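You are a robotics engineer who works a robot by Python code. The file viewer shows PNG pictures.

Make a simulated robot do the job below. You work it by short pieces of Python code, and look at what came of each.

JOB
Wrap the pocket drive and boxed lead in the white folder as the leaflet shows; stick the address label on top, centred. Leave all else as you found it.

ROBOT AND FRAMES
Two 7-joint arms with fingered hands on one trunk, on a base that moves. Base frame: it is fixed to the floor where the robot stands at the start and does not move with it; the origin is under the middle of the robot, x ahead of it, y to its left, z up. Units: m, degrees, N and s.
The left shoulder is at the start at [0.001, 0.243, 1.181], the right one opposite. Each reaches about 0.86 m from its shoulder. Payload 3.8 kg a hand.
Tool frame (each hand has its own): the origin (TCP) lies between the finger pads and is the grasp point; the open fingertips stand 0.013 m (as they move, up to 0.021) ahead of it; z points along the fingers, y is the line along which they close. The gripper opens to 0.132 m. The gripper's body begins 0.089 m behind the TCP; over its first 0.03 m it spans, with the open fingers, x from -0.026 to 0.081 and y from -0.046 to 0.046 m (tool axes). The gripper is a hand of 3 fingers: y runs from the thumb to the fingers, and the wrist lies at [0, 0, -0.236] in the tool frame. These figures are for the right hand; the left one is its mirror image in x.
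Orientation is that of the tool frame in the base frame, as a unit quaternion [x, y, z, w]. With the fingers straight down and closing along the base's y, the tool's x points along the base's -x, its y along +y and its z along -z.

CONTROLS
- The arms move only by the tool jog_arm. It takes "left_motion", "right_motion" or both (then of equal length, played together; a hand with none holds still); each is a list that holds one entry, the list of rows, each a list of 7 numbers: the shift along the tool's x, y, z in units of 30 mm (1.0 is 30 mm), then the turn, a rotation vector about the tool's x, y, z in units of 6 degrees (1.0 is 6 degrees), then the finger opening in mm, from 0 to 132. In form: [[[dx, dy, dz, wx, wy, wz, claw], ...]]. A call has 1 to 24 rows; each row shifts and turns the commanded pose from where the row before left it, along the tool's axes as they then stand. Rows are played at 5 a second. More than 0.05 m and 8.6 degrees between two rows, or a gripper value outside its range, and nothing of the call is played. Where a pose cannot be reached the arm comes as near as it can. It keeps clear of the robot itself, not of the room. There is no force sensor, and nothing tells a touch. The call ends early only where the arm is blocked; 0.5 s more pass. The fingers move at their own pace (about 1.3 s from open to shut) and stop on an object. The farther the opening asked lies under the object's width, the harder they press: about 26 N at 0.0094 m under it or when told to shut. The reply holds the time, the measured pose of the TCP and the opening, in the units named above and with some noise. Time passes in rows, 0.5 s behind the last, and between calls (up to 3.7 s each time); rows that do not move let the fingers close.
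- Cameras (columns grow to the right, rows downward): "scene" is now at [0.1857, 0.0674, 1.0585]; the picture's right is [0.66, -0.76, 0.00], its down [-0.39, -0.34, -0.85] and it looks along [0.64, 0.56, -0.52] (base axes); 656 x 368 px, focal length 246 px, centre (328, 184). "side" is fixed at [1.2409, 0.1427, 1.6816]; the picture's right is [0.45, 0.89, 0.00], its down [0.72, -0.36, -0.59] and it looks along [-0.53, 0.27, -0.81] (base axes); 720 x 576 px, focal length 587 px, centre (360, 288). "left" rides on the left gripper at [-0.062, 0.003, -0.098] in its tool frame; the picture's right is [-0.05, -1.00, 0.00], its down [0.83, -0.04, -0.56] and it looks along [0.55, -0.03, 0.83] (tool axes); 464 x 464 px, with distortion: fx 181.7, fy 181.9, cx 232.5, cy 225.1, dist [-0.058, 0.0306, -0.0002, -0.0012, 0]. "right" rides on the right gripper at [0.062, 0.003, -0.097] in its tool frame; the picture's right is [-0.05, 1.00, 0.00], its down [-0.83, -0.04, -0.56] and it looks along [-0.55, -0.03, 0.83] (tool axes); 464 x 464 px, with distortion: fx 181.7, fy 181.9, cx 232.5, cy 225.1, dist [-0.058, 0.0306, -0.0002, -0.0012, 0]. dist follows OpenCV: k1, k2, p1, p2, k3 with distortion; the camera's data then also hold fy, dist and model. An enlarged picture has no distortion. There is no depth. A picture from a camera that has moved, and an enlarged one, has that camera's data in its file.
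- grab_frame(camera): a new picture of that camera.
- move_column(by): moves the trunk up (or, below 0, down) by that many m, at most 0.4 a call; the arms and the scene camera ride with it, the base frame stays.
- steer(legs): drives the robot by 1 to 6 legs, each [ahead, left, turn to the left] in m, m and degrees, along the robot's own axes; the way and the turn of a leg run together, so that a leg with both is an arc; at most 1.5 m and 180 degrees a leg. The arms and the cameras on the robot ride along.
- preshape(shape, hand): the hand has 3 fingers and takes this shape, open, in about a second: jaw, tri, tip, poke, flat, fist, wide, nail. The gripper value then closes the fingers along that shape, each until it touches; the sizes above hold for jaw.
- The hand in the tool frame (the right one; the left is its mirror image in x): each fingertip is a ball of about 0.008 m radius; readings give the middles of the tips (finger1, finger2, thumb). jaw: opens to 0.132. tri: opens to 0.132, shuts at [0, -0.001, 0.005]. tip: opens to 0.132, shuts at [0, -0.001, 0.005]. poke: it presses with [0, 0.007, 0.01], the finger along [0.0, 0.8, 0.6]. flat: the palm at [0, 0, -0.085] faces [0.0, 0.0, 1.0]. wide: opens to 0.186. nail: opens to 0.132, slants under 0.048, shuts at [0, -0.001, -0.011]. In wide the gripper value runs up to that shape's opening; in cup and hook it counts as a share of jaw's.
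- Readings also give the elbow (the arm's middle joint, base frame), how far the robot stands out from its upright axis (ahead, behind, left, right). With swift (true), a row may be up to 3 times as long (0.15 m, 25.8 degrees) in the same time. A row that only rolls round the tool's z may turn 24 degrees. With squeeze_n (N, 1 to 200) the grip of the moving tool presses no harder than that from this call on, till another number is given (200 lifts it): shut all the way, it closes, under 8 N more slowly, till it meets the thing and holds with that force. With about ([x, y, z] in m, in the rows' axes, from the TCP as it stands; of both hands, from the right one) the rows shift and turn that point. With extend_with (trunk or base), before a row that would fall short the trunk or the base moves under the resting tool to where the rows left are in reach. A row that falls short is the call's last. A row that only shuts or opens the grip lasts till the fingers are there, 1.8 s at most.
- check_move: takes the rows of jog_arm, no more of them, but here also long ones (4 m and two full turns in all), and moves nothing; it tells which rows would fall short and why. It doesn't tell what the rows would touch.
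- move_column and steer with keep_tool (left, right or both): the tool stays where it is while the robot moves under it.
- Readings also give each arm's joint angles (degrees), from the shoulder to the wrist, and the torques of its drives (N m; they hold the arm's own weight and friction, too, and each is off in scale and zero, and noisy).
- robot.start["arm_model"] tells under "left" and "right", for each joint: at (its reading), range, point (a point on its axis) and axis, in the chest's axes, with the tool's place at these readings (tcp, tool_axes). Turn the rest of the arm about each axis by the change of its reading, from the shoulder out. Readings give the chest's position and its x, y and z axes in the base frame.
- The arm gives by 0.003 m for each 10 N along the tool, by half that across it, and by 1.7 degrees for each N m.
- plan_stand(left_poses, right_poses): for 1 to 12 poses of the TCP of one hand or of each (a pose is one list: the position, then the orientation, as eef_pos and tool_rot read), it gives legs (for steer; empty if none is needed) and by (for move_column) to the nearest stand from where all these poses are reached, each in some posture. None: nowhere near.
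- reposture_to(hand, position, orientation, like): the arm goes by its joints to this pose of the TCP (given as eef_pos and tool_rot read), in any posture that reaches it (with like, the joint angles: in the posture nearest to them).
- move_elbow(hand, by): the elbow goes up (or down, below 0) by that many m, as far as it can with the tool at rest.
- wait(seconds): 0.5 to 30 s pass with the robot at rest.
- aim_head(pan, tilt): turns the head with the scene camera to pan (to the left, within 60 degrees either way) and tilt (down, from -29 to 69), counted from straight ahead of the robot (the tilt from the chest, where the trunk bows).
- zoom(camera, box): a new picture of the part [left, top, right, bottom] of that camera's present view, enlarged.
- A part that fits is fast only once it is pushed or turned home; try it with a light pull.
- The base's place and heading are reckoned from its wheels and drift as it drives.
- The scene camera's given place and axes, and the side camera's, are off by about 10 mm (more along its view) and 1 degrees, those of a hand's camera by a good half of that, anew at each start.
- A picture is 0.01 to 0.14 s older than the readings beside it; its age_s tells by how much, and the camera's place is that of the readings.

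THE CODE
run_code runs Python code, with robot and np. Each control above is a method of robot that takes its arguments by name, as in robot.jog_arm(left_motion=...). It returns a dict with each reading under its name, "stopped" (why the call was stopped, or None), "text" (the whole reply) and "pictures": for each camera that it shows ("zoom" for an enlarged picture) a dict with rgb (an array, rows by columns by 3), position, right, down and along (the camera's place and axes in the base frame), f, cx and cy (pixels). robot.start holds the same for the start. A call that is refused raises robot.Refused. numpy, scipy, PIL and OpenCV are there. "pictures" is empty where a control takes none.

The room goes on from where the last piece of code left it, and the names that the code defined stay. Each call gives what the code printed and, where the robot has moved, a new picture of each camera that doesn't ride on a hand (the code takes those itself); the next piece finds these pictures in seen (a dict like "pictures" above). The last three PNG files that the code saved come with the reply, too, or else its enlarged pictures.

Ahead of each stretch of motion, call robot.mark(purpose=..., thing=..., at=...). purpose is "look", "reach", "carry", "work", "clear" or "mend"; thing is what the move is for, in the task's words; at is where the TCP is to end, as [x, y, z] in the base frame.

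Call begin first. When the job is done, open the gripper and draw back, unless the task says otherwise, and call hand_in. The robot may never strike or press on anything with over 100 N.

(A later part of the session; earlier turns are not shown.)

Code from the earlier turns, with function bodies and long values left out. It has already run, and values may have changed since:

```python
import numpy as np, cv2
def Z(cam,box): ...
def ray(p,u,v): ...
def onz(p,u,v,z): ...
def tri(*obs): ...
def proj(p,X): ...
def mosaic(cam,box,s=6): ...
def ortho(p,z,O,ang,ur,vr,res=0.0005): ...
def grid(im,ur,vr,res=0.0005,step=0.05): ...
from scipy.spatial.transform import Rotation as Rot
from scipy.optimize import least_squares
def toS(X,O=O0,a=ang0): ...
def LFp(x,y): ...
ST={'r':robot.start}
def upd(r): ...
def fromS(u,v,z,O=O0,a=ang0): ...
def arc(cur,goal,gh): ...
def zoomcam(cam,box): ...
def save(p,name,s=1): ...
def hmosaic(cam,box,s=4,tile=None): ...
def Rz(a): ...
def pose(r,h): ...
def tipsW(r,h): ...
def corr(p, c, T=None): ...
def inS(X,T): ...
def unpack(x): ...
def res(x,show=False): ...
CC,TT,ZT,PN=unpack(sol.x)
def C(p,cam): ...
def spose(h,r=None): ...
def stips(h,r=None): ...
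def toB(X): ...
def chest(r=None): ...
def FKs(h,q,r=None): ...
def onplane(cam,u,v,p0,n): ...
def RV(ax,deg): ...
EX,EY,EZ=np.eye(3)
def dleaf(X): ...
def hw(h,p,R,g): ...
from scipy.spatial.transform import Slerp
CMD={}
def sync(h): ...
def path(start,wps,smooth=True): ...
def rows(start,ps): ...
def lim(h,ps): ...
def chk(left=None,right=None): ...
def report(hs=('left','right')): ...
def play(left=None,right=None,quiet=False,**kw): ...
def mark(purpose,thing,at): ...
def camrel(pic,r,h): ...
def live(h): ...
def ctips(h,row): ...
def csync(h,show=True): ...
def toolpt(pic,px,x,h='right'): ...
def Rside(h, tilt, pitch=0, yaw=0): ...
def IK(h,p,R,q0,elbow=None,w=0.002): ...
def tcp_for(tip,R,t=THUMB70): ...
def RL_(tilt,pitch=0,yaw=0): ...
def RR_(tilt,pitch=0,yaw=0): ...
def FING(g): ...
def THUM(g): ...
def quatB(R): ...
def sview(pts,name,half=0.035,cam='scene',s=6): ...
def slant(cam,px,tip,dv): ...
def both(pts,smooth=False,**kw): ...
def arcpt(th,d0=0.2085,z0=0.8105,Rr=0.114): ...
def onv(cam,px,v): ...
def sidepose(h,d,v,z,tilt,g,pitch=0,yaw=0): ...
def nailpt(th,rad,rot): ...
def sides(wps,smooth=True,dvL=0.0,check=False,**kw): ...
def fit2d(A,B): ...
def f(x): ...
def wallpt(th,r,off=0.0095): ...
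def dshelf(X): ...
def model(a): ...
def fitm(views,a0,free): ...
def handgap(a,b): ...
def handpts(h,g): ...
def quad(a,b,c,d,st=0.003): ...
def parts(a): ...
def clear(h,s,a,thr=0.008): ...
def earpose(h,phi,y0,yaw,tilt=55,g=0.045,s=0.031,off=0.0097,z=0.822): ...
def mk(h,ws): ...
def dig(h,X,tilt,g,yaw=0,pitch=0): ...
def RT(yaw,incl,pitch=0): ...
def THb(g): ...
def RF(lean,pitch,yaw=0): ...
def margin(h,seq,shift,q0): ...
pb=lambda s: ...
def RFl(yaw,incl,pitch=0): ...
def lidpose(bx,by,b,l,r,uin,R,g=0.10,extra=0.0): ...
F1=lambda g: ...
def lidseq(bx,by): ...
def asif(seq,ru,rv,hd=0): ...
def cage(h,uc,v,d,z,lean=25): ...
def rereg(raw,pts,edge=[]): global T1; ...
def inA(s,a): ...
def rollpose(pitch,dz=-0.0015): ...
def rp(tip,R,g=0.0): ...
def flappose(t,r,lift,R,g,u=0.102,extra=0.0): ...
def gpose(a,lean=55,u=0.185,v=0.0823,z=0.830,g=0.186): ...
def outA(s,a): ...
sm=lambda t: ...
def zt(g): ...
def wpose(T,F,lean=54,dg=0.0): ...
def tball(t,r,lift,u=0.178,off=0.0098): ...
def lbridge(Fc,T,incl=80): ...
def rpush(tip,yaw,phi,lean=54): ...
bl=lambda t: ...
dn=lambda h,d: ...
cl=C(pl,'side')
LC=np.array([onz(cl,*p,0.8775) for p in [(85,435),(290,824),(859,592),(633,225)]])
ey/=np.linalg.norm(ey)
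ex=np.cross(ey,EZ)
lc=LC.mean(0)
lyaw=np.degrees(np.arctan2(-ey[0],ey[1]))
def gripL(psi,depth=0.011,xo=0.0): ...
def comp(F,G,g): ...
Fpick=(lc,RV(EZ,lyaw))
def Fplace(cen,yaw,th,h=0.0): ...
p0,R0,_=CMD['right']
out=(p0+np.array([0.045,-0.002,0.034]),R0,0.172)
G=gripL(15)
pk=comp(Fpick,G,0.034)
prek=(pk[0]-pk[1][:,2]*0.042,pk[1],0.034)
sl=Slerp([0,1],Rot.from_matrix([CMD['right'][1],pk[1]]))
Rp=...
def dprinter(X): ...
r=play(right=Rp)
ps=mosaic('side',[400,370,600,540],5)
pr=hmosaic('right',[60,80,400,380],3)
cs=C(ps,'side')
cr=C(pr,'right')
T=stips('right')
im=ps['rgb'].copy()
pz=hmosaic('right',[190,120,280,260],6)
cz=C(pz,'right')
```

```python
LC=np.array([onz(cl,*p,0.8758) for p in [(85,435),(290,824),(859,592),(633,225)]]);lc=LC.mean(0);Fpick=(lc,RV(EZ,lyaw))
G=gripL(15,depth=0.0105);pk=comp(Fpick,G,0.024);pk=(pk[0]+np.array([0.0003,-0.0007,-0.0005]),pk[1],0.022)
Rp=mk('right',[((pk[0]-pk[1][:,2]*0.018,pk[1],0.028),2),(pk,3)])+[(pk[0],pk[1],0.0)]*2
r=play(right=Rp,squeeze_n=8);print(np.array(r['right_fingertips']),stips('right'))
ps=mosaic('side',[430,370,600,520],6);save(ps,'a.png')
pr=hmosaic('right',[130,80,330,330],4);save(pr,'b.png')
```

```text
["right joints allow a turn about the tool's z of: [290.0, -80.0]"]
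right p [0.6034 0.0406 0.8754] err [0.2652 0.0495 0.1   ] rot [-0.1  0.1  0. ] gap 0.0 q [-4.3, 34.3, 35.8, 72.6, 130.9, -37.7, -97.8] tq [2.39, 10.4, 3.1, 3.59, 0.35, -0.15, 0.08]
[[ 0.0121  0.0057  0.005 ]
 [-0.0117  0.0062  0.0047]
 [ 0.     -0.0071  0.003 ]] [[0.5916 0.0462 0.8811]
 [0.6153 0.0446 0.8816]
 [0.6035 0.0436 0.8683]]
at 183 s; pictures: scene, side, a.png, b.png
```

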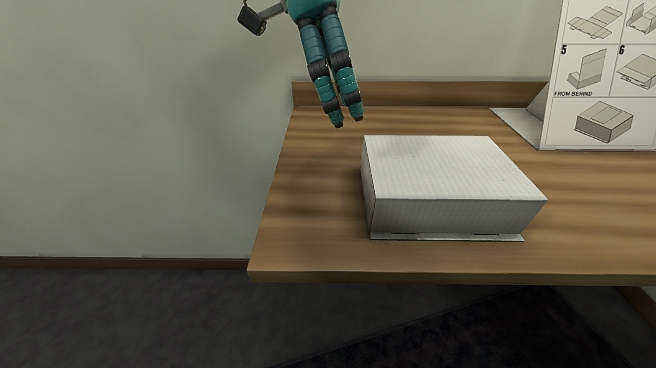

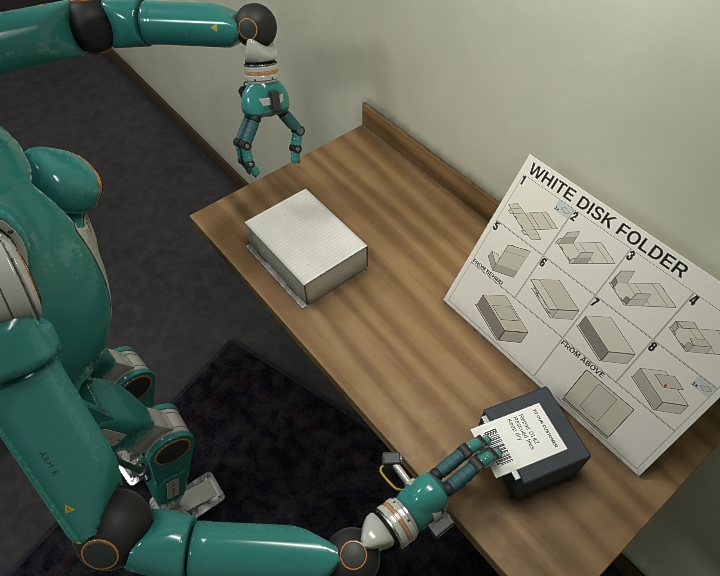

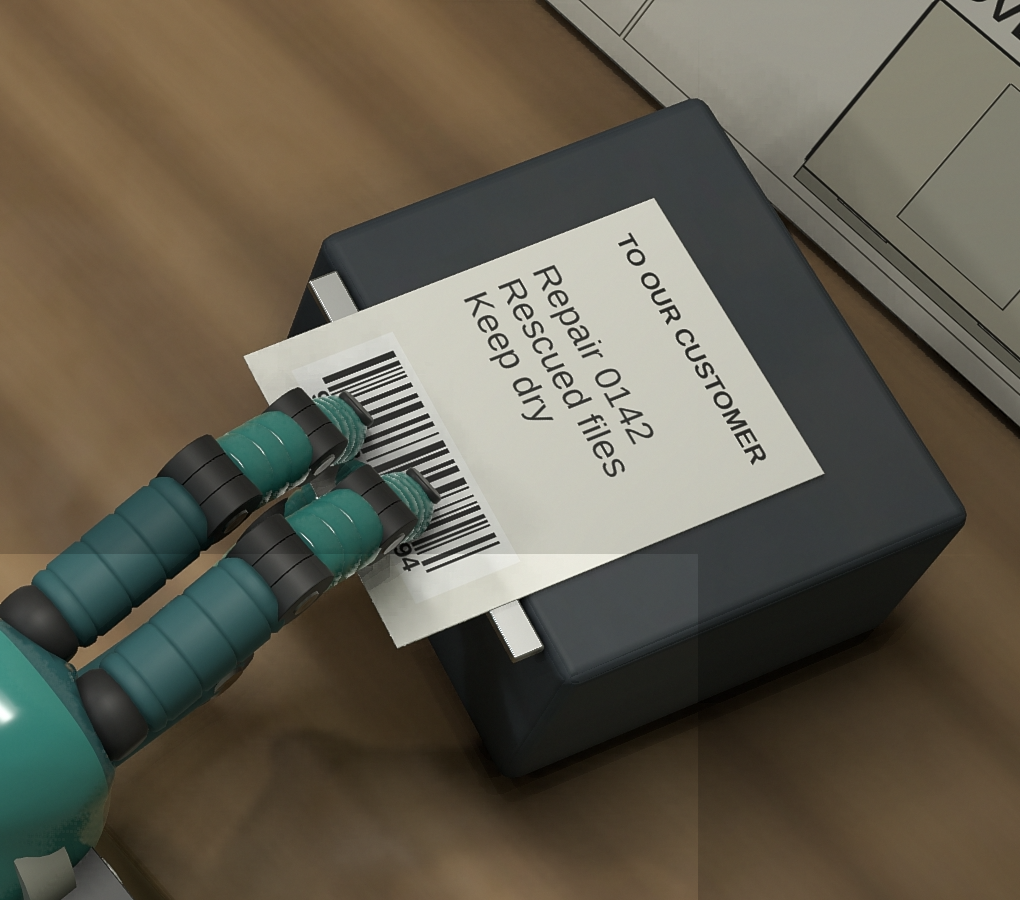

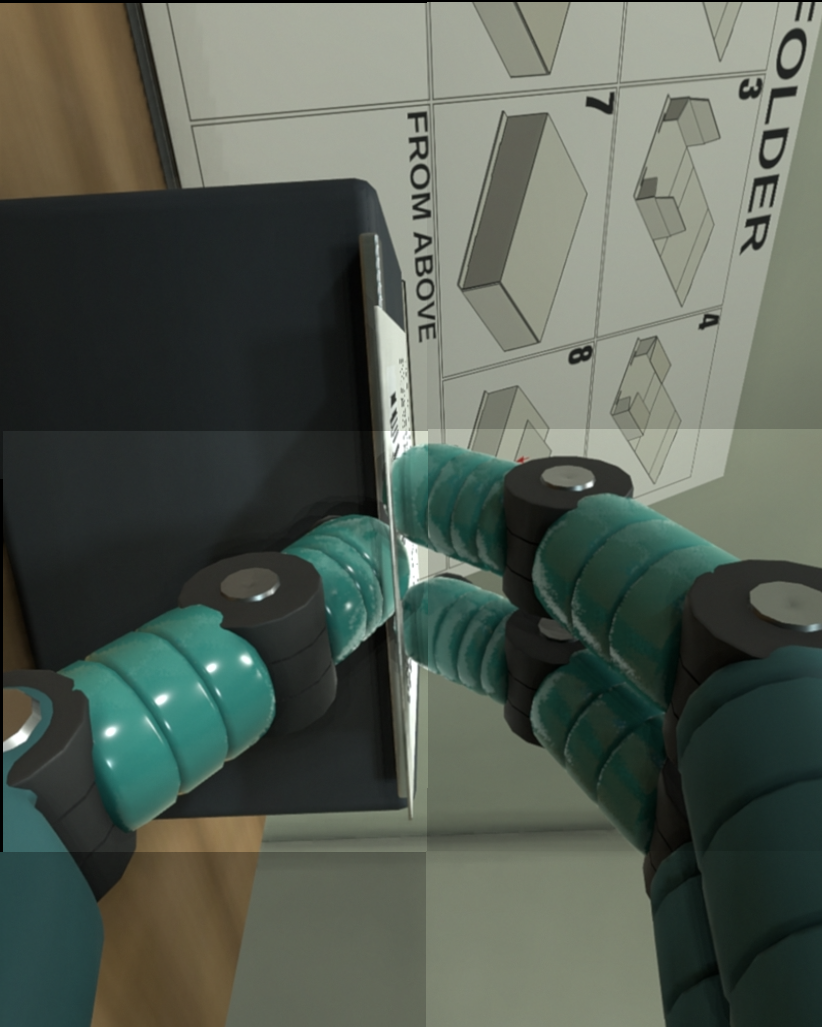

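```python
p0,R0,_=CMD['right']
Rp=mk('right',[((p0+np.array([0,0,0.012]),R0,0.0),3),((p0+np.array([-0.002,-0.006,0.045]),R0,0.0),3)])
mark('carry','address label',[0.097,0.045,0.9])
r=play(right=Rp);print(np.array(r['right_fingertips']))
ps=mosaic('side',[430,360,610,520],6);save(ps,'a.png')
pr=hmosaic('right',[100,80,330,330],4);save(pr,'b.png')
```

```text
["right joints allow a turn about the tool's z of: [280.0, -90.0]"]
right p [0.6008 0.0346 0.9209] err [-0.2696  0.0708  0.6   ] rot [-0.1  0.2 -0.1] gap 0.0 q [-9.8, 38.3, 34.3, 81.4, 130.8, -31.8, -90.0] tq [2.21, 10.84, 3.55, 2.83, 0.28, -0.06, -0.03]
[[ 0.0121  0.0057  0.005 ]
 [-0.0121  0.0079  0.0052]
 [ 0.     -0.0071  0.003 ]]
at 185 s; pictures: scene, side, a.png, b.png
```

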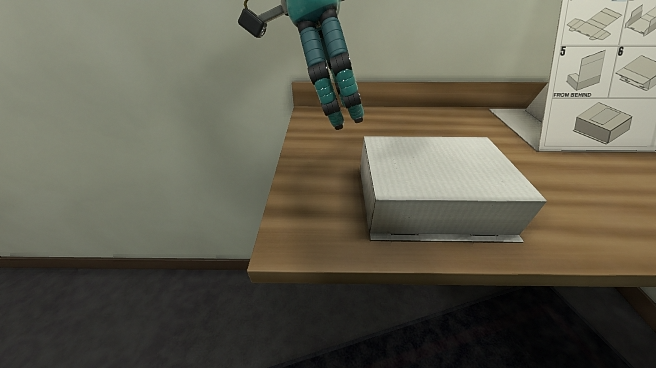

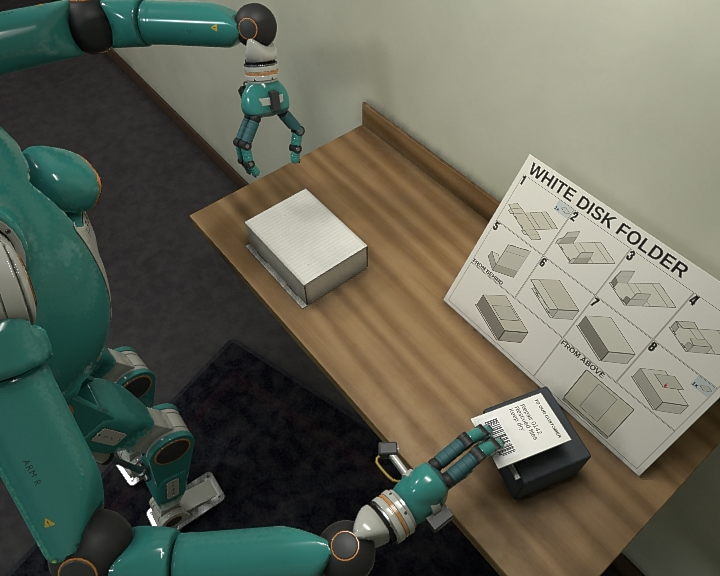

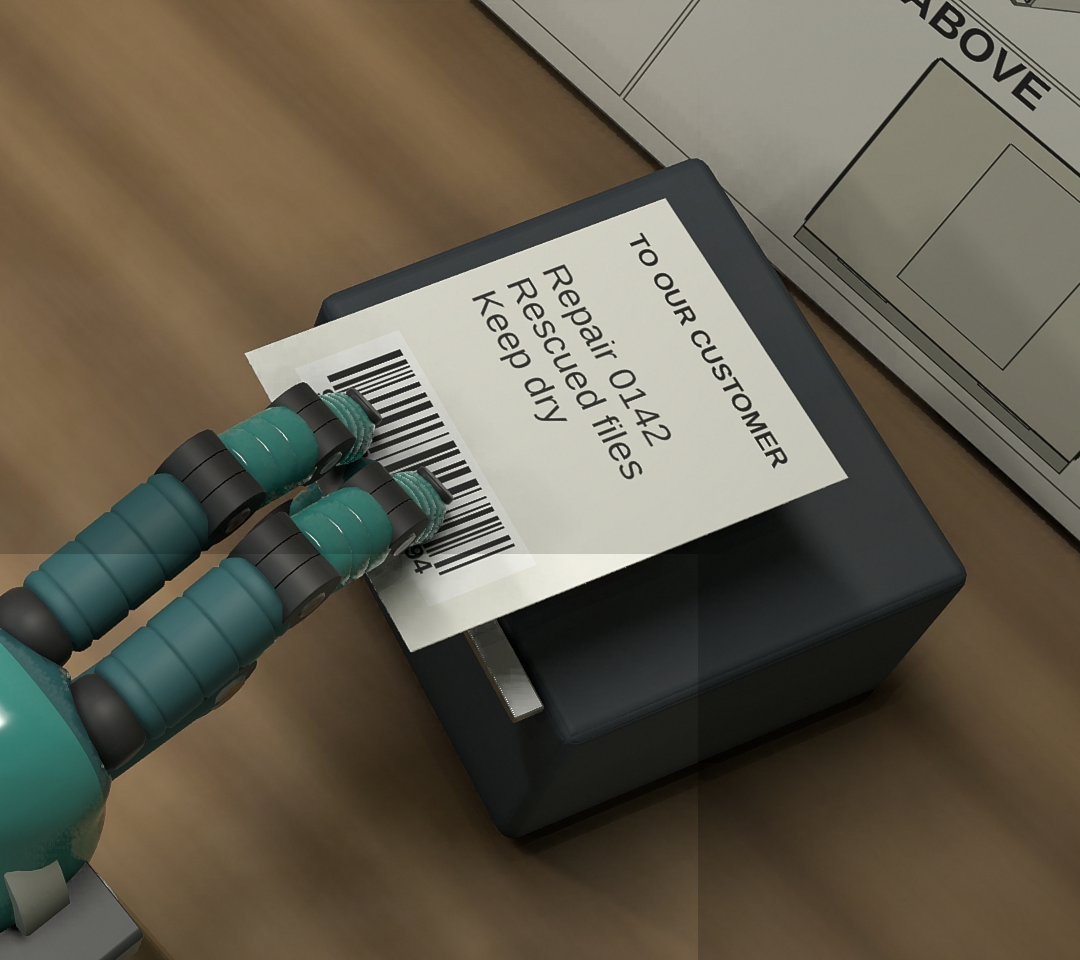

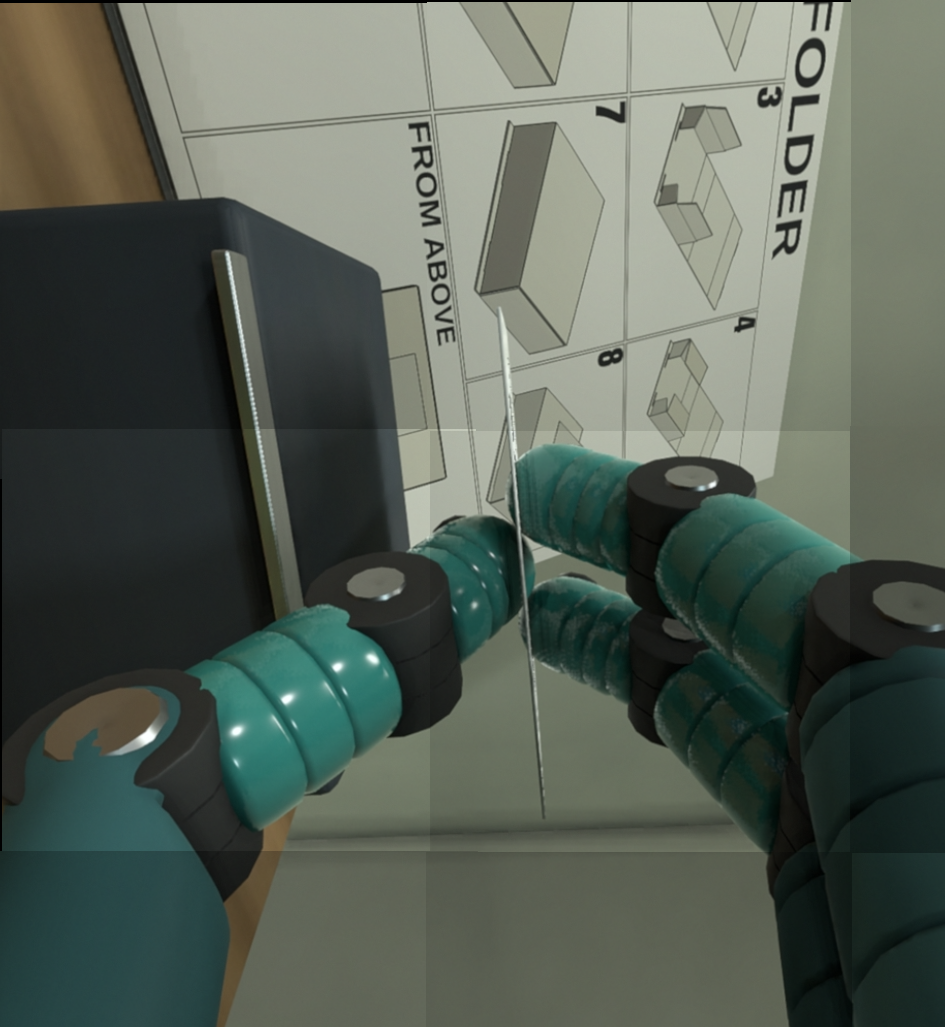

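```python
cs=C(ps,'side');cr=C(pr,'right')
FL,e1=tri((cs,245,353),(cr,499,307));FR,e2=tri((cs,410,652),(cr,544,819));print(FL,e1,FR,e2,np.linalg.norm(FL-FR))
ph,Rh_=spose('right')
LP=np.array([[-0.038,-0.057,0],[0.038,-0.057,0],[0.038,0.057,0],[-0.038,0.057,0]])
def fitlab(views,x0):
    def f(x):
        X=LP@Rot.from_rotvec(x[3:]).as_matrix().T+x[:3];return np.concatenate([(proj(c,X[i])-v)*w for c,px,w in views for i,v in px.items()])
    s=least_squares(f,x0,x_scale=[.001]*3+[.01]*3);print('res',s.fun.round(1));return s.x[:3],Rot.from_rotvec(s.x[3:]).as_matrix()
Fl=fitlab([(cs,{0:(245,353),1:(410,652),2:(848,477),3:(666,199)},1),(cr,{0:(499,307),1:(544,819),3:(509,368)},0.5)],np.r_[lc+[0,0,0.045],0,0,np.radians(lyaw)])
print(Fl[0],np.degrees(Rot.from_matrix(Fl[1]).as_euler('ZXY')))
Gh=(Fl[1].T@(ph-Fl[0]),Fl[1].T@Rh_);print(Gh[0],G[0],np.degrees(Rot.from_matrix(Gh[1]@G[1].T).as_rotvec()))
pbs=mosaic('side',[235,180,380,315],7);save(pbs,'a.png');pbc=mosaic('scene',[350,125,560,250],5);save(pbc,'b.png')
```

```text
[0.5623 0.0394 0.92  ] [np.float64(0.0004038377000481334), np.float64(0.00040383770004817274)] [0.635  0.0154 0.922 ] [np.float64(0.0010503171427998247), np.float64(0.001050317142799796)] 0.07658567498219852
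res [ -0.5   2.8  -1.7   2.2   2.4   3.8   2.5   2.2   0.3  -1.1   2.7  -4.4   1.8 -17.8]
[0.6161 0.0814 0.919 ] [-18.0638  -2.2672  -1.9455]
[-0.     -0.0493 -0.0001] [ 0.0012 -0.0498  0.    ] [ 2.1577  2.0929 -0.1342]
at 185 s; pictures: a.png, b.png
```

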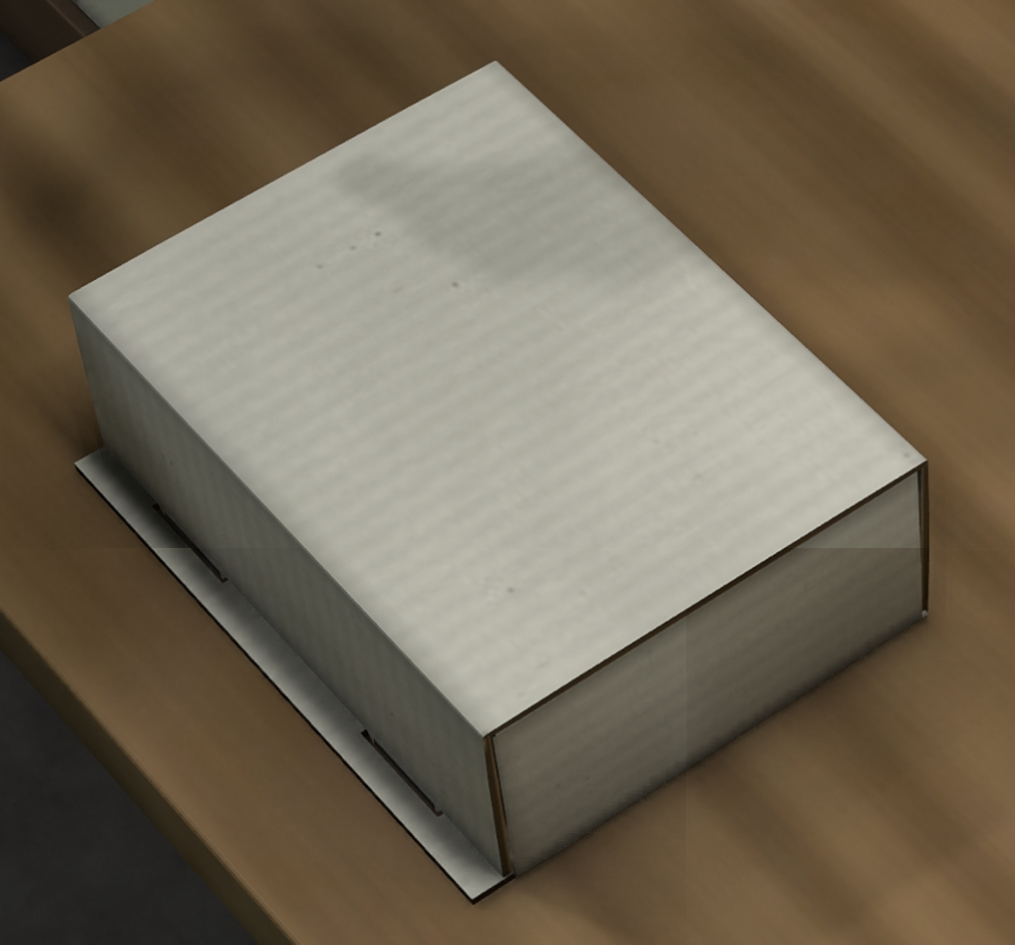

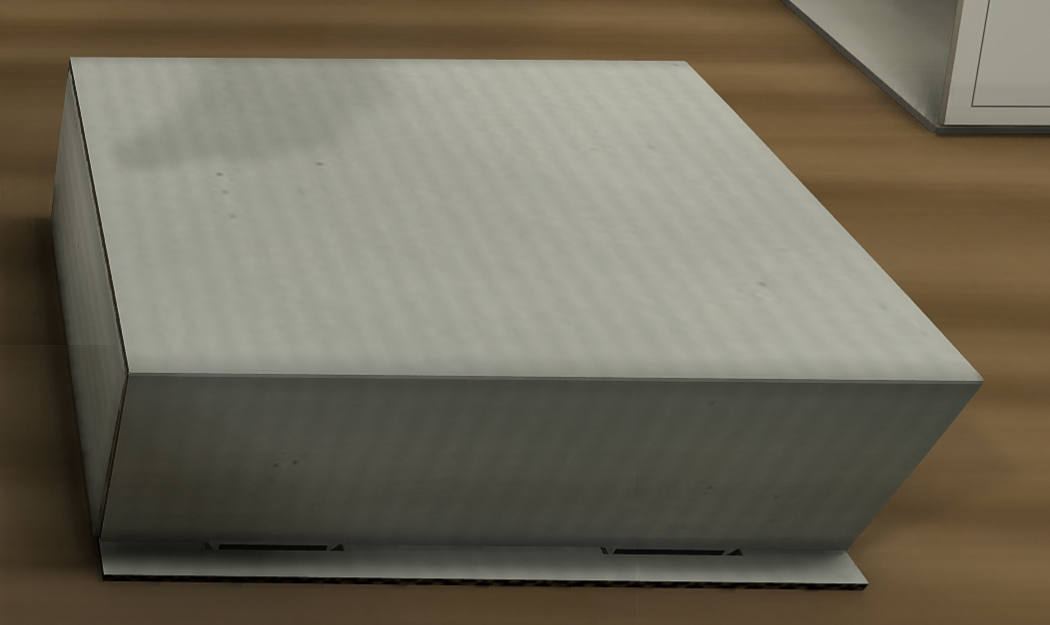

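```python
cbs=C(pbs,'side');cbc=C(pbc,'scene')
SP=[(70,295),(485,735),(926,461),(496,61)];CP=[(129,374),(982,380),(686,62),(71,57)]
for a_,b_ in zip(SP,CP):
    X,e=tri((cbs,*a_),(cbc,*b_));print(X.round(4),np.round(e,4),onz(cbs,*a_,0.866).round(4))
LID=np.array([onz(cbs,*a_,0.866) for a_ in SP]);lidc=LID.mean(0);d=LID[1]+LID[2]-LID[0]-LID[3];byaw=np.degrees(np.arctan2(d[1],d[0]))
print(lidc,byaw,[np.linalg.norm(LID[i]-LID[i-1]).round(4) for i in range(4)])
def Fplace(cen,yaw,th,h=0.0):
    R=RV(EZ,yaw)@RV(EX,-th);far=np.array(cen)+RV(EZ,yaw)@np.array([0,0.057,h]);return (far-R@np.array([0,0.057,0]),R)
def dbox(X):
    Y=(X-lidc)@RV(EZ,byaw);lo=np.array([-0.0965,-0.072,-0.065]);hi=np.array([0.0965,0.072,0]);return np.linalg.norm(np.maximum(np.maximum(lo-Y,Y-hi),0),axis=1)
for th in (12,14,16,18,20):
    s=comp(Fplace(lidc,byaw,th),Gh,0.0);o=[]
    for g in (0.0,0.012):
        X,rr=hw('right',s[0],s[1],g);dd=dbox(X)-rr;o.append((round(dd.min()*1000,1),int(dd.argmin())))
    print(th,s[0].round(3),o)
hov=comp(Fplace(lidc,byaw,17,0.012),Gh,0.0)
RLp=RFl(0,90,25)
def lpress(v,z,u=0.0,R=None):
    R=RLp if R is None else R
    return (lidc+RV(EZ,byaw)@np.array([u,v,z])-R@np.array([0,0.002,0.0045]),RV(EZ,byaw)@R,0.0)
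Lr=lpress(0.056,0.05,-0.02);Lpin=lpress(0.047,0.010)
print(handgap(Lr,hov),handgap(Lpin,comp(Fplace(lidc,byaw,17),Gh,0.0)),(Lpin[0]-Lpin[1][:,2]*0.236).round(3))
sl=Slerp([0,1],Rot.from_matrix([CMD['right'][1],hov[1]]))
Rp=mk('right',[((np.array([0.40,0.022,0.945]),sl(0.35).as_matrix(),0.0),7),((hov[0]+np.array([0.05,-0.003,0.018]),sl(0.9).as_matrix(),0.0),7),(hov,4)])
Lp=mk('left',[(CMD['left'],5),(Lr,13)])
print(lim('left',Lp),lim('right',Rp),[round(handgap(a_,b_),3) for a_,b_ in zip(Lp,Rp)][-6:],[round((dbox(hw('left',*s)[0])-hw('left',*s)[1]).min(),3) for s in Lp][-8:])
chk(left=Lp+mk('left',[(Lpin,1)])+[lpress(-0.05,0.008)],right=Rp+[comp(Fplace(lidc,byaw,17),Gh,0.0)]+[(hov[0]+np.array([0.09,-0.07,0]),hov[1],0.0)])
```

```text
[-0.0025  0.0186  0.865 ] [0.0002 0.0002] [-0.0019  0.0184  0.866 ]
[0.1902 0.018  0.8654] [0.0001 0.0001] [0.1907 0.0177 0.866 ]
[0.191  0.1598 0.8654] [0.0001 0.0001] [0.1915 0.1593 0.866 ]
[-0.0017  0.1607  0.8655] [0. 0.] [-0.0012  0.1604  0.866 ]
[0.0948 0.089  0.866 ] -0.2633607115032711 [np.float64(0.142), np.float64(0.1925), np.float64(0.1417), np.float64(0.1927)]
12 [0.095 0.042 0.888] [(np.float64(-10.2), 43), (np.float64(-10.9), 43)]
14 [0.095 0.043 0.892] [(np.float64(-6.4), 44), (np.float64(-10.0), 43)]
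16 [0.095 0.044 0.895] [(np.float64(-3.1), 44), (np.float64(-5.5), 43)]
18 [0.095 0.045 0.899] [(np.float64(1.1), 44), (np.float64(-1.4), 44)]
20 [0.095 0.046 0.902] [(np.float64(5.4), 44), (np.float64(2.6), 44)]
0.025265463906495495 0.005479094253391367 [0.095 0.036 1.095]
(np.float64(0.0148), np.float64(3.28), 18) (np.float64(0.043), np.float64(1.8), 18) [np.float64(0.122), np.float64(0.089), np.float64(0.062), np.float64(0.039), np.float64(0.026), np.float64(0.025)] [np.float64(0.05), np.float64(0.046), np.float64(0.044), np.float64(0.043), np.float64(0.041), np.float64(0.04), np.float64(0.039), np.float64(0.039)]
every row is in reach
left fingertips at the last pose, as now bent (base frame): [[0.544, 0.28, 0.855], [0.567, 0.285, 0.855], [0.537, 0.363, 0.895]]
right fingertips at the last pose, as now bent (base frame): [[0.636, 0.279, 0.916], [0.658, 0.29, 0.914], [0.648, 0.28, 0.902]]
at 185 s; pictures: scene, side
```

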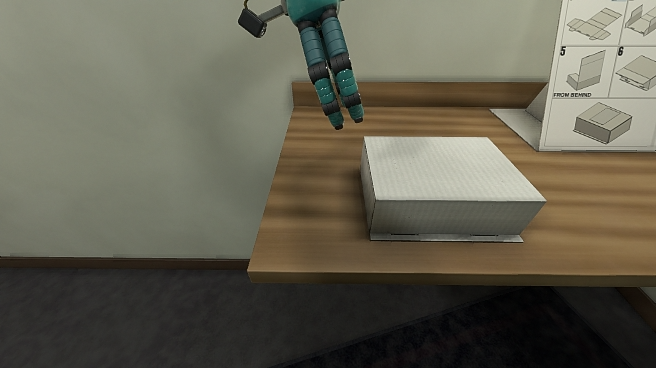

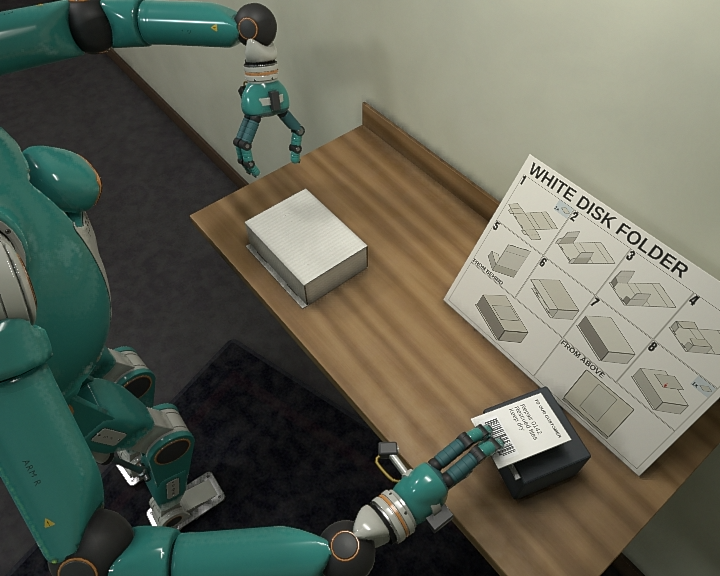

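```python
lidc=np.array([0.0944,0.0892,0.8655])
hov=comp(Fplace(lidc,byaw,20,0.012),Gh,0.0);plc=comp(Fplace(lidc,byaw,20,0.0),Gh,0.0)
for inc,pt in ((90,12),(84,10),(78,8),(72,6)):
    R=RFl(0,inc,pt);Lpin=lpress(0.047,0.012,0.0,R);Lr=lpress(0.056,0.05,-0.02,R)
    print(inc,pt,round(handgap(Lpin,(plc[0],plc[1],0.014)),3))
    Lp=mk('left',[(Lr,4),(Lpin,2)]);chk(left=Lp)
```

```text
90 12 0.009
every row is in reach
left fingertips at the last pose, as now bent (base frame): [[0.522, 0.371, 0.867], [0.546, 0.377, 0.867], [0.514, 0.462, 0.887]]
84 10 0.01
every row is in reach
left fingertips at the last pose, as now bent (base frame): [[0.523, 0.371, 0.868], [0.546, 0.376, 0.87], [0.514, 0.462, 0.886]]
78 8 0.012
every row is in reach
left fingertips at the last pose, as now bent (base frame): [[0.523, 0.371, 0.868], [0.546, 0.376, 0.873], [0.514, 0.462, 0.884]]
72 6 0.015
every row is in reach
left fingertips at the last pose, as now bent (base frame): [[0.523, 0.371, 0.868], [0.546, 0.376, 0.875], [0.514, 0.462, 0.882]]
at 185 s; pictures: scene, side
```

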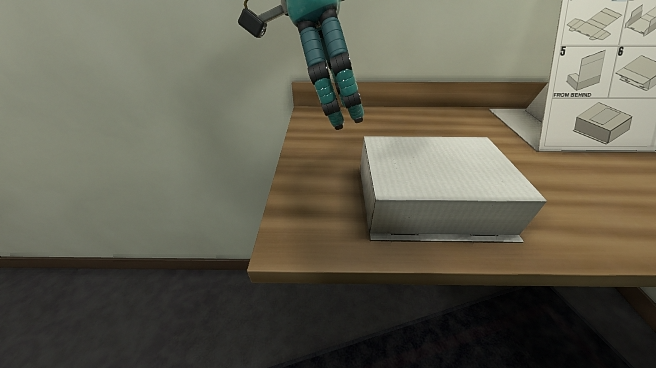

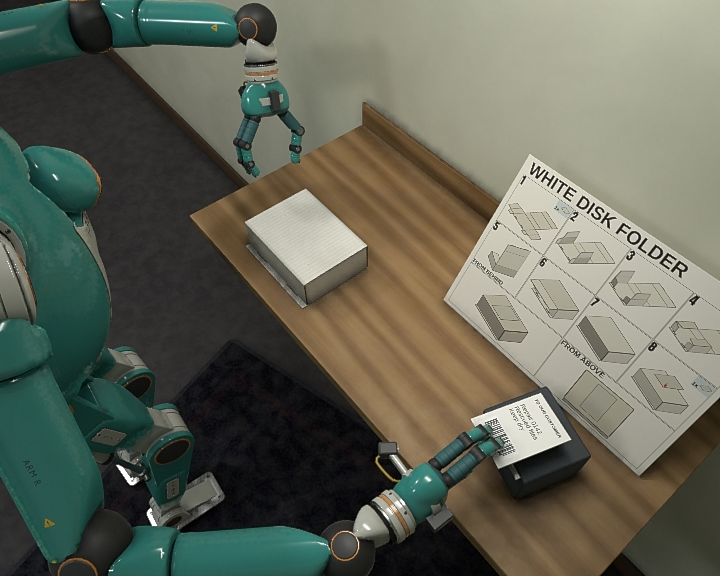

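```python
RLp=RFl(0,88,10)
Lr=lpress(0.058,0.045,-0.012)
sl=Slerp([0,1],Rot.from_matrix([CMD['right'][1],hov[1]]))
Rp=mk('right',[((np.array([0.42,0.022,0.945]),sl(0.3).as_matrix(),0.0),7),((hov[0]+np.array([0.05,-0.003,0.018]),sl(0.9).as_matrix(),0.0),8),(hov,5)])
Lp=mk('left',[(CMD['left'],6),(Lr,14)])
print(lim('left',Lp),lim('right',Rp),min(handgap(a_,b_) for a_,b_ in zip(Lp,Rp)))
mark('carry','address label',plc[0])
r=play(left=Lp,right=Rp)
ps=mosaic('side',[235,180,380,315],7);save(ps,'a.png');pc=mosaic('scene',[350,90,560,250],5);save(pc,'b.png');pr=hmosaic('right',[100,80,330,330],4);save(pr,'c.png')
```

```text
(np.float64(0.0147), np.float64(2.08), 20) (np.float64(0.0414), np.float64(1.87), 20) 0.030281939856737206
["left joints allow a turn about the tool's z of: [230.0, -110.0]", "right joints allow a turn about the tool's z of: [300.0, -140.0]"]
left p [0.0824 0.1483 0.9155] err [-0.1141 -0.1496  0.2238] rot [-0.2 -0.2  0.2] gap 0.0001 q [95.6, 3.8, -73.3, 49.3, -102.6, 80.5, 64.6] tq [14.9, 4.44, 4.13, 0.82, -0.17, -0.27, 0.04]
right p [0.0939 0.0465 0.9145] err [-0.264   0.1318  0.72  ] rot [-0.   0.2  0.1] gap 0.0 q [12.6, 48.6, -43.8, 137.0, 155.7, 55.5, -108.4] tq [5.51, 5.23, 3.23, 3.6, -0.62, -0.57, 0.08]
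at 189 s; pictures: scene, side, a.png, b.png, c.png
```

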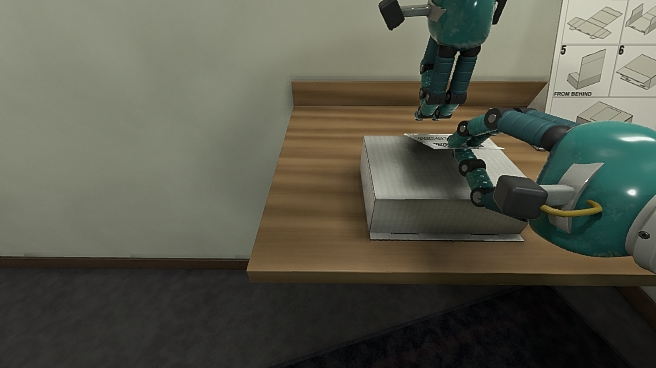

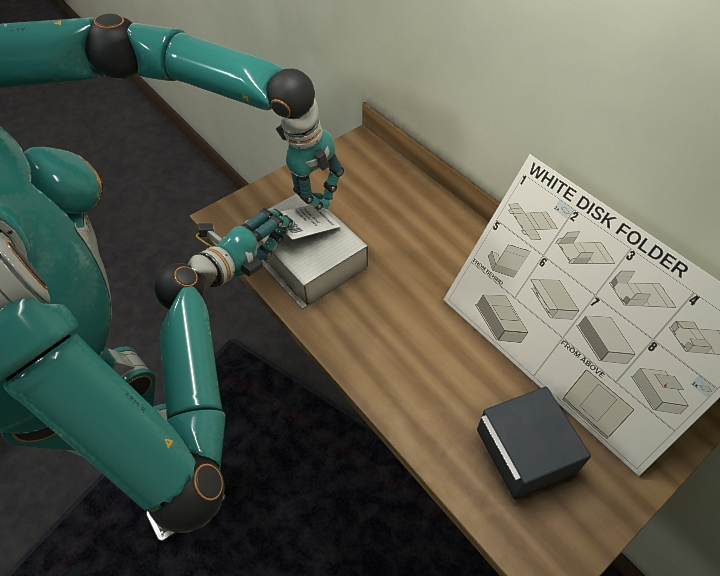

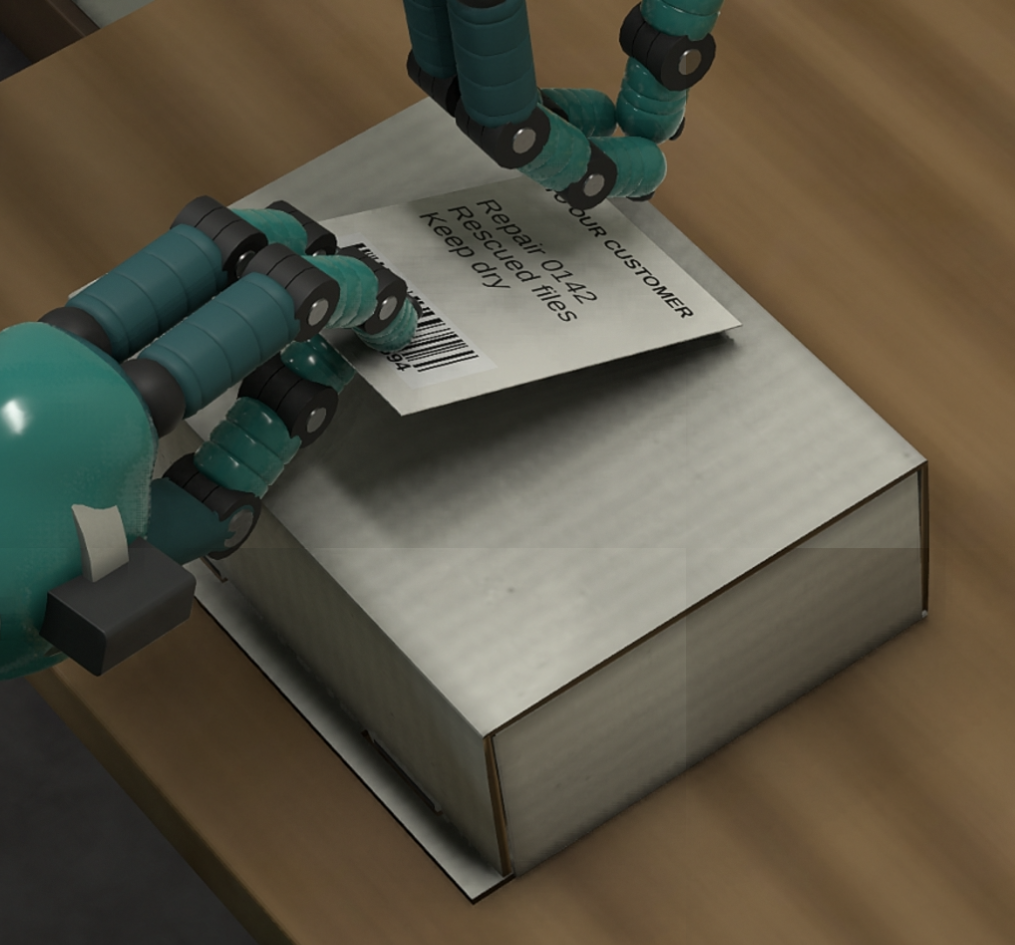

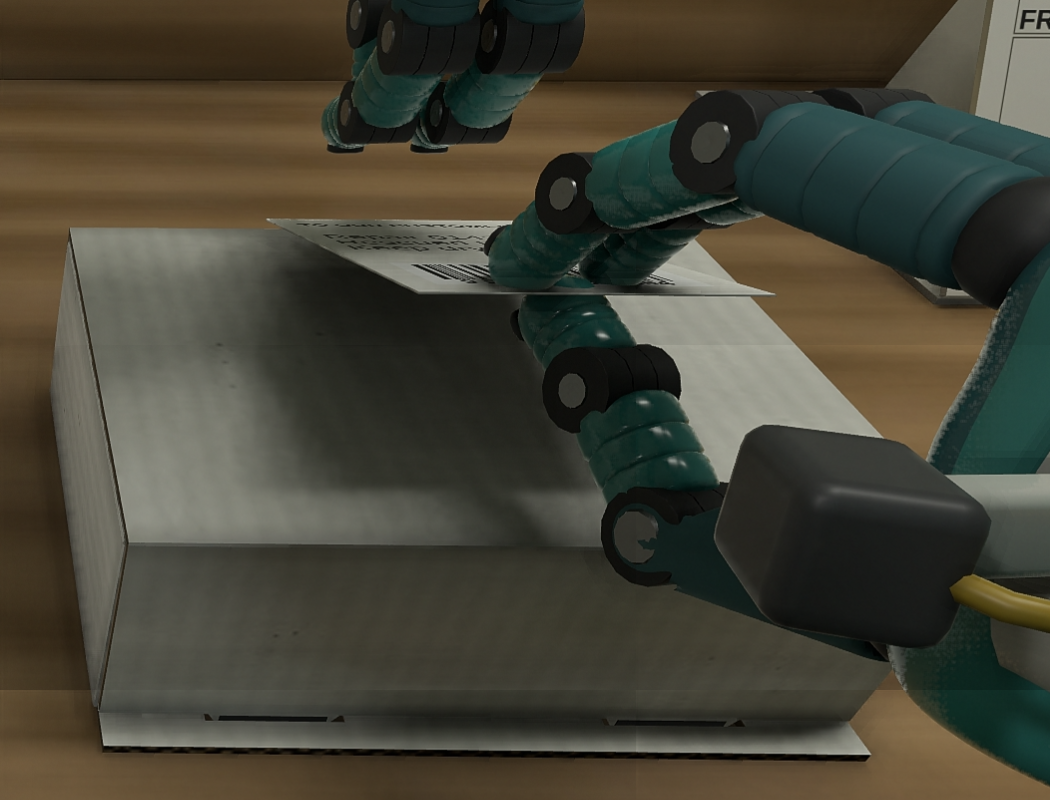

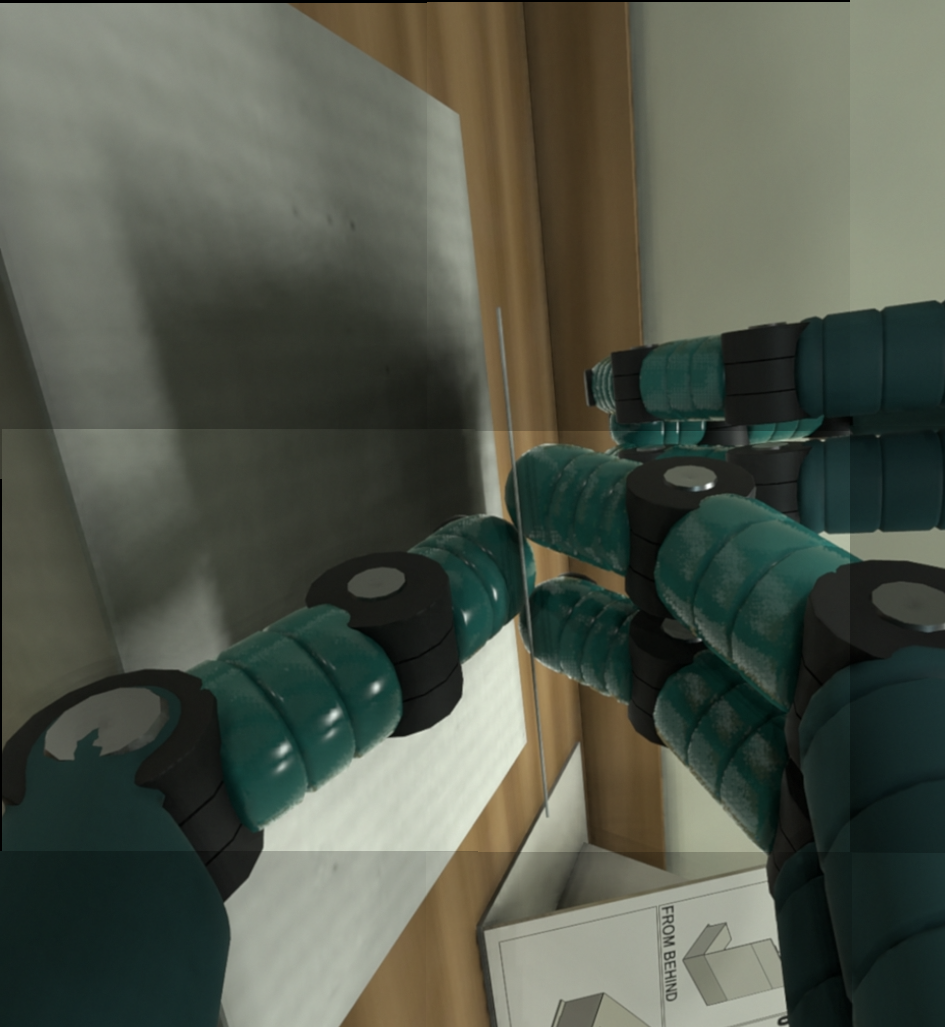

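```python
cs=C(ps,'side');cc=C(pc,'scene')
LID3=lidc+np.array([[-0.09635,-0.071,0],[0.09635,-0.071,0],[0.09635,0.071,0],[-0.09635,0.071,0]])@RV(EZ,byaw).T
print(proj(cc,LID3[0]),(127,544),proj(cc,LID3[3]),(71,229),proj(cs,LID3[1]),(485,735),proj(cs,LID3[2]),(926,461))
off=np.mean([proj(cc,LID3[0])-(127,544),proj(cc,LID3[3])-(71,229)],0);print(off)
F0=Fplace(lidc,byaw,20,0.012)
Fl=fitlab([(cs,{1:(402,416),2:(741,326)},1),(cc,{0:np.array((417,293))+off,1:np.array((774,294))+off,3:np.array((267,219))+off},1)],np.r_[F0[0],Rot.from_matrix(F0[1]).as_rotvec()])
X=LP@Fl[1].T+Fl[0];print(((X-lidc)@RV(EZ,byaw)*1000).round(1),np.degrees(Rot.from_matrix(Fl[1]).as_euler('ZXY')))
print(np.array(ST['r']['left_fingertips']))
pl_=hmosaic('left',[60,60,400,400],3);save(pl_,'a.png');c_=C(pl_,'left');print([proj(c_,x).round(0) for x in X],[proj(c_,x).round(0) for x in LID3])
```

```text
[130.1744 541.5637] (127, 544) [ 71.2178 227.8326] (71, 229) [484.8319 735.4979] (485, 735) [926.2504 460.5923] (926, 461)
[ 1.6961 -1.8018]
res [-0.6 -2.9  2.4 -0.9 -0.  -1.1  2.   3.4 -1.4  1.4]
[[-39.1 -48.6  53.3]
 [ 36.9 -48.3  52.5]
 [ 36.   57.7  10.5]
 [-40.   57.4  11.3]] [  0.2534 -21.6105   0.693 ]
[[-0.0113  0.0056  0.0052]
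 [ 0.0124  0.0065  0.0051]
 [-0.0003 -0.0059  0.004 ]]
[array([-288.,  379.]), array([ 17., 724.]), array([499., 554.]), array([508., 293.])] [array([-444., -187.]), array([114., 694.]), array([525., 653.]), array([586., -49.])]
at 189 s; pictures: a.png
```

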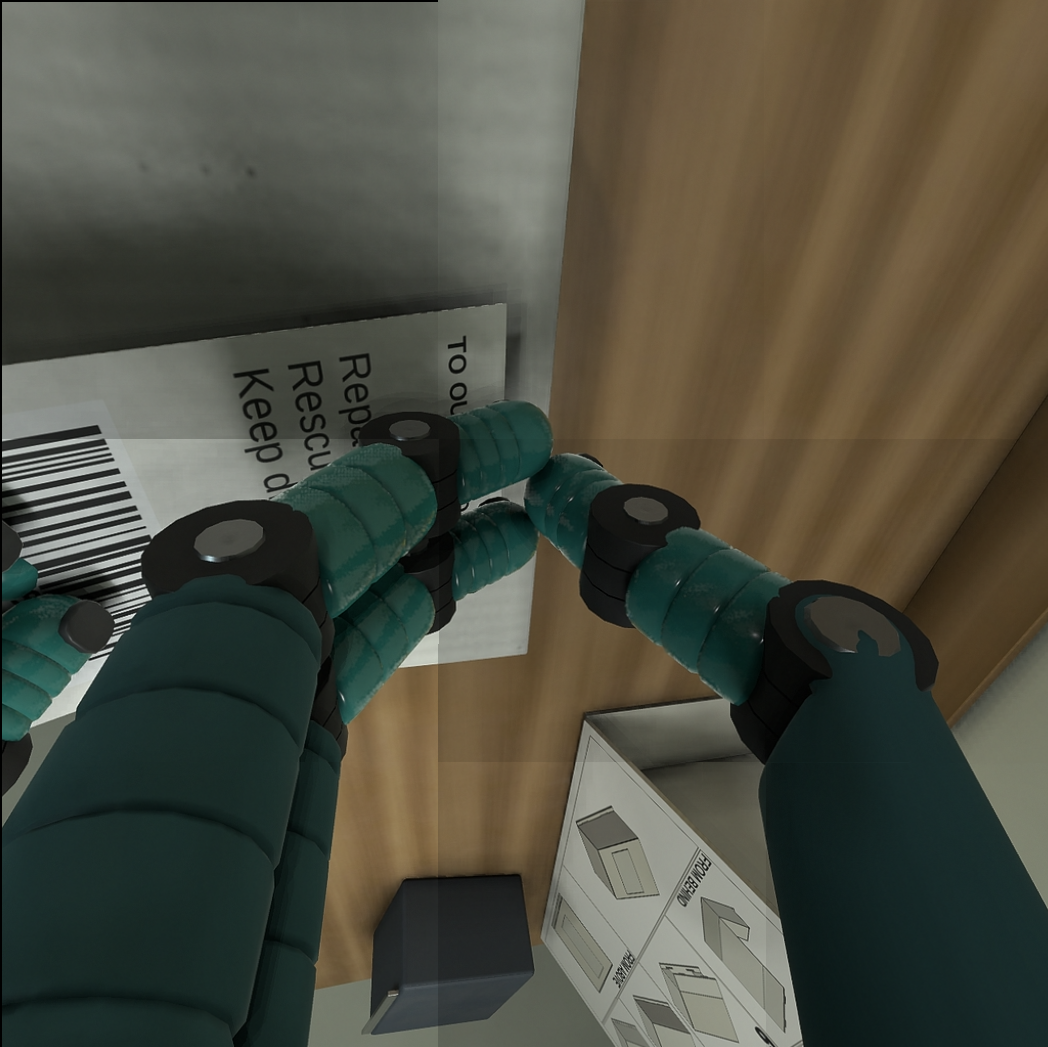

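```python
def lp2(v,z,u=0.0,R=None,g=0.05):
    R=RV(EZ,byaw)@(RFl(0,89,11) if R is None else R)
    return (lidc+RV(EZ,byaw)@np.array([u,v,z])-R@np.array([0,g/2+0.008,0.005]),R,g)
p0,R0,_=CMD['right'];far=X[2:].mean(0);Rc=RV(EZ,-0.4)
plc=(far+Rc@(p0-far)+np.array([0.0013,-0.0004,-0.0105]),Rc@R0,0.0)
La=lp2(0.053,0.026);Lb=lp2(0.0515,0.0075)
Rp=mk('right',[(plc,4),(plc,4)]);Lp=mk('left',[(La,5),(Lb,3)])
print(min(handgap(a_,b_) for a_,b_ in zip(Lp,Rp)),lim('left',Lp));chk(left=Lp,right=Rp)
mark('carry','address label',plc[0])
r=play(left=Lp,right=Rp);print(((stips('left')-lidc)*1000).round(1))
ps=mosaic('side',[235,180,380,315],7);save(ps,'a.png');pc=mosaic('scene',[350,90,560,250],5);save(pc,'b.png');pl_=hmosaic('left',[60,60,330,330],3);save(pl_,'c.png')
```

```text
0.0359356379552555 (np.float64(0.009), np.float64(0.28), 8)
every row is in reach
left fingertips at the last pose, as now bent (base frame): [[0.506, 0.443, 0.877], [0.53, 0.447, 0.878], [0.515, 0.457, 0.881]]
right fingertips at the last pose, as now bent (base frame): [[0.532, 0.328, 0.91], [0.554, 0.339, 0.908], [0.544, 0.329, 0.897]]
["left joints allow a turn about the tool's z of: [220.0, -120.0]", "right joints allow a turn about the tool's z of: [300.0, -140.0]"]
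left p [0.0947 0.1728 0.8855] err [0.0394 0.6825 1.2959] rot [ 0.1 -0.3 -0.1] gap 0.0478 q [96.1, -6.9, -74.1, 27.4, -102.6, 75.6, 53.8] tq [12.4, 2.82, 1.79, 0.36, 0.11, -0.04, -0.04]
right p [0.0932 0.0443 0.9036] err [-1.5837 -1.6532  0.32  ] rot [ 0.1 -0.1  0. ] gap 0.0 q [11.5, 47.6, -44.4, 135.5, 153.5, 54.5, -107.5] tq [5.23, 4.56, 2.58, 3.33, -0.75, -0.47, 0.05]
[[-12.   54.1   8.3]
 [ 11.9  53.2   9.4]
 [  0.5 117.7  22.1]]
at 191 s; pictures: scene, side, a.png, b.png, c.png
```

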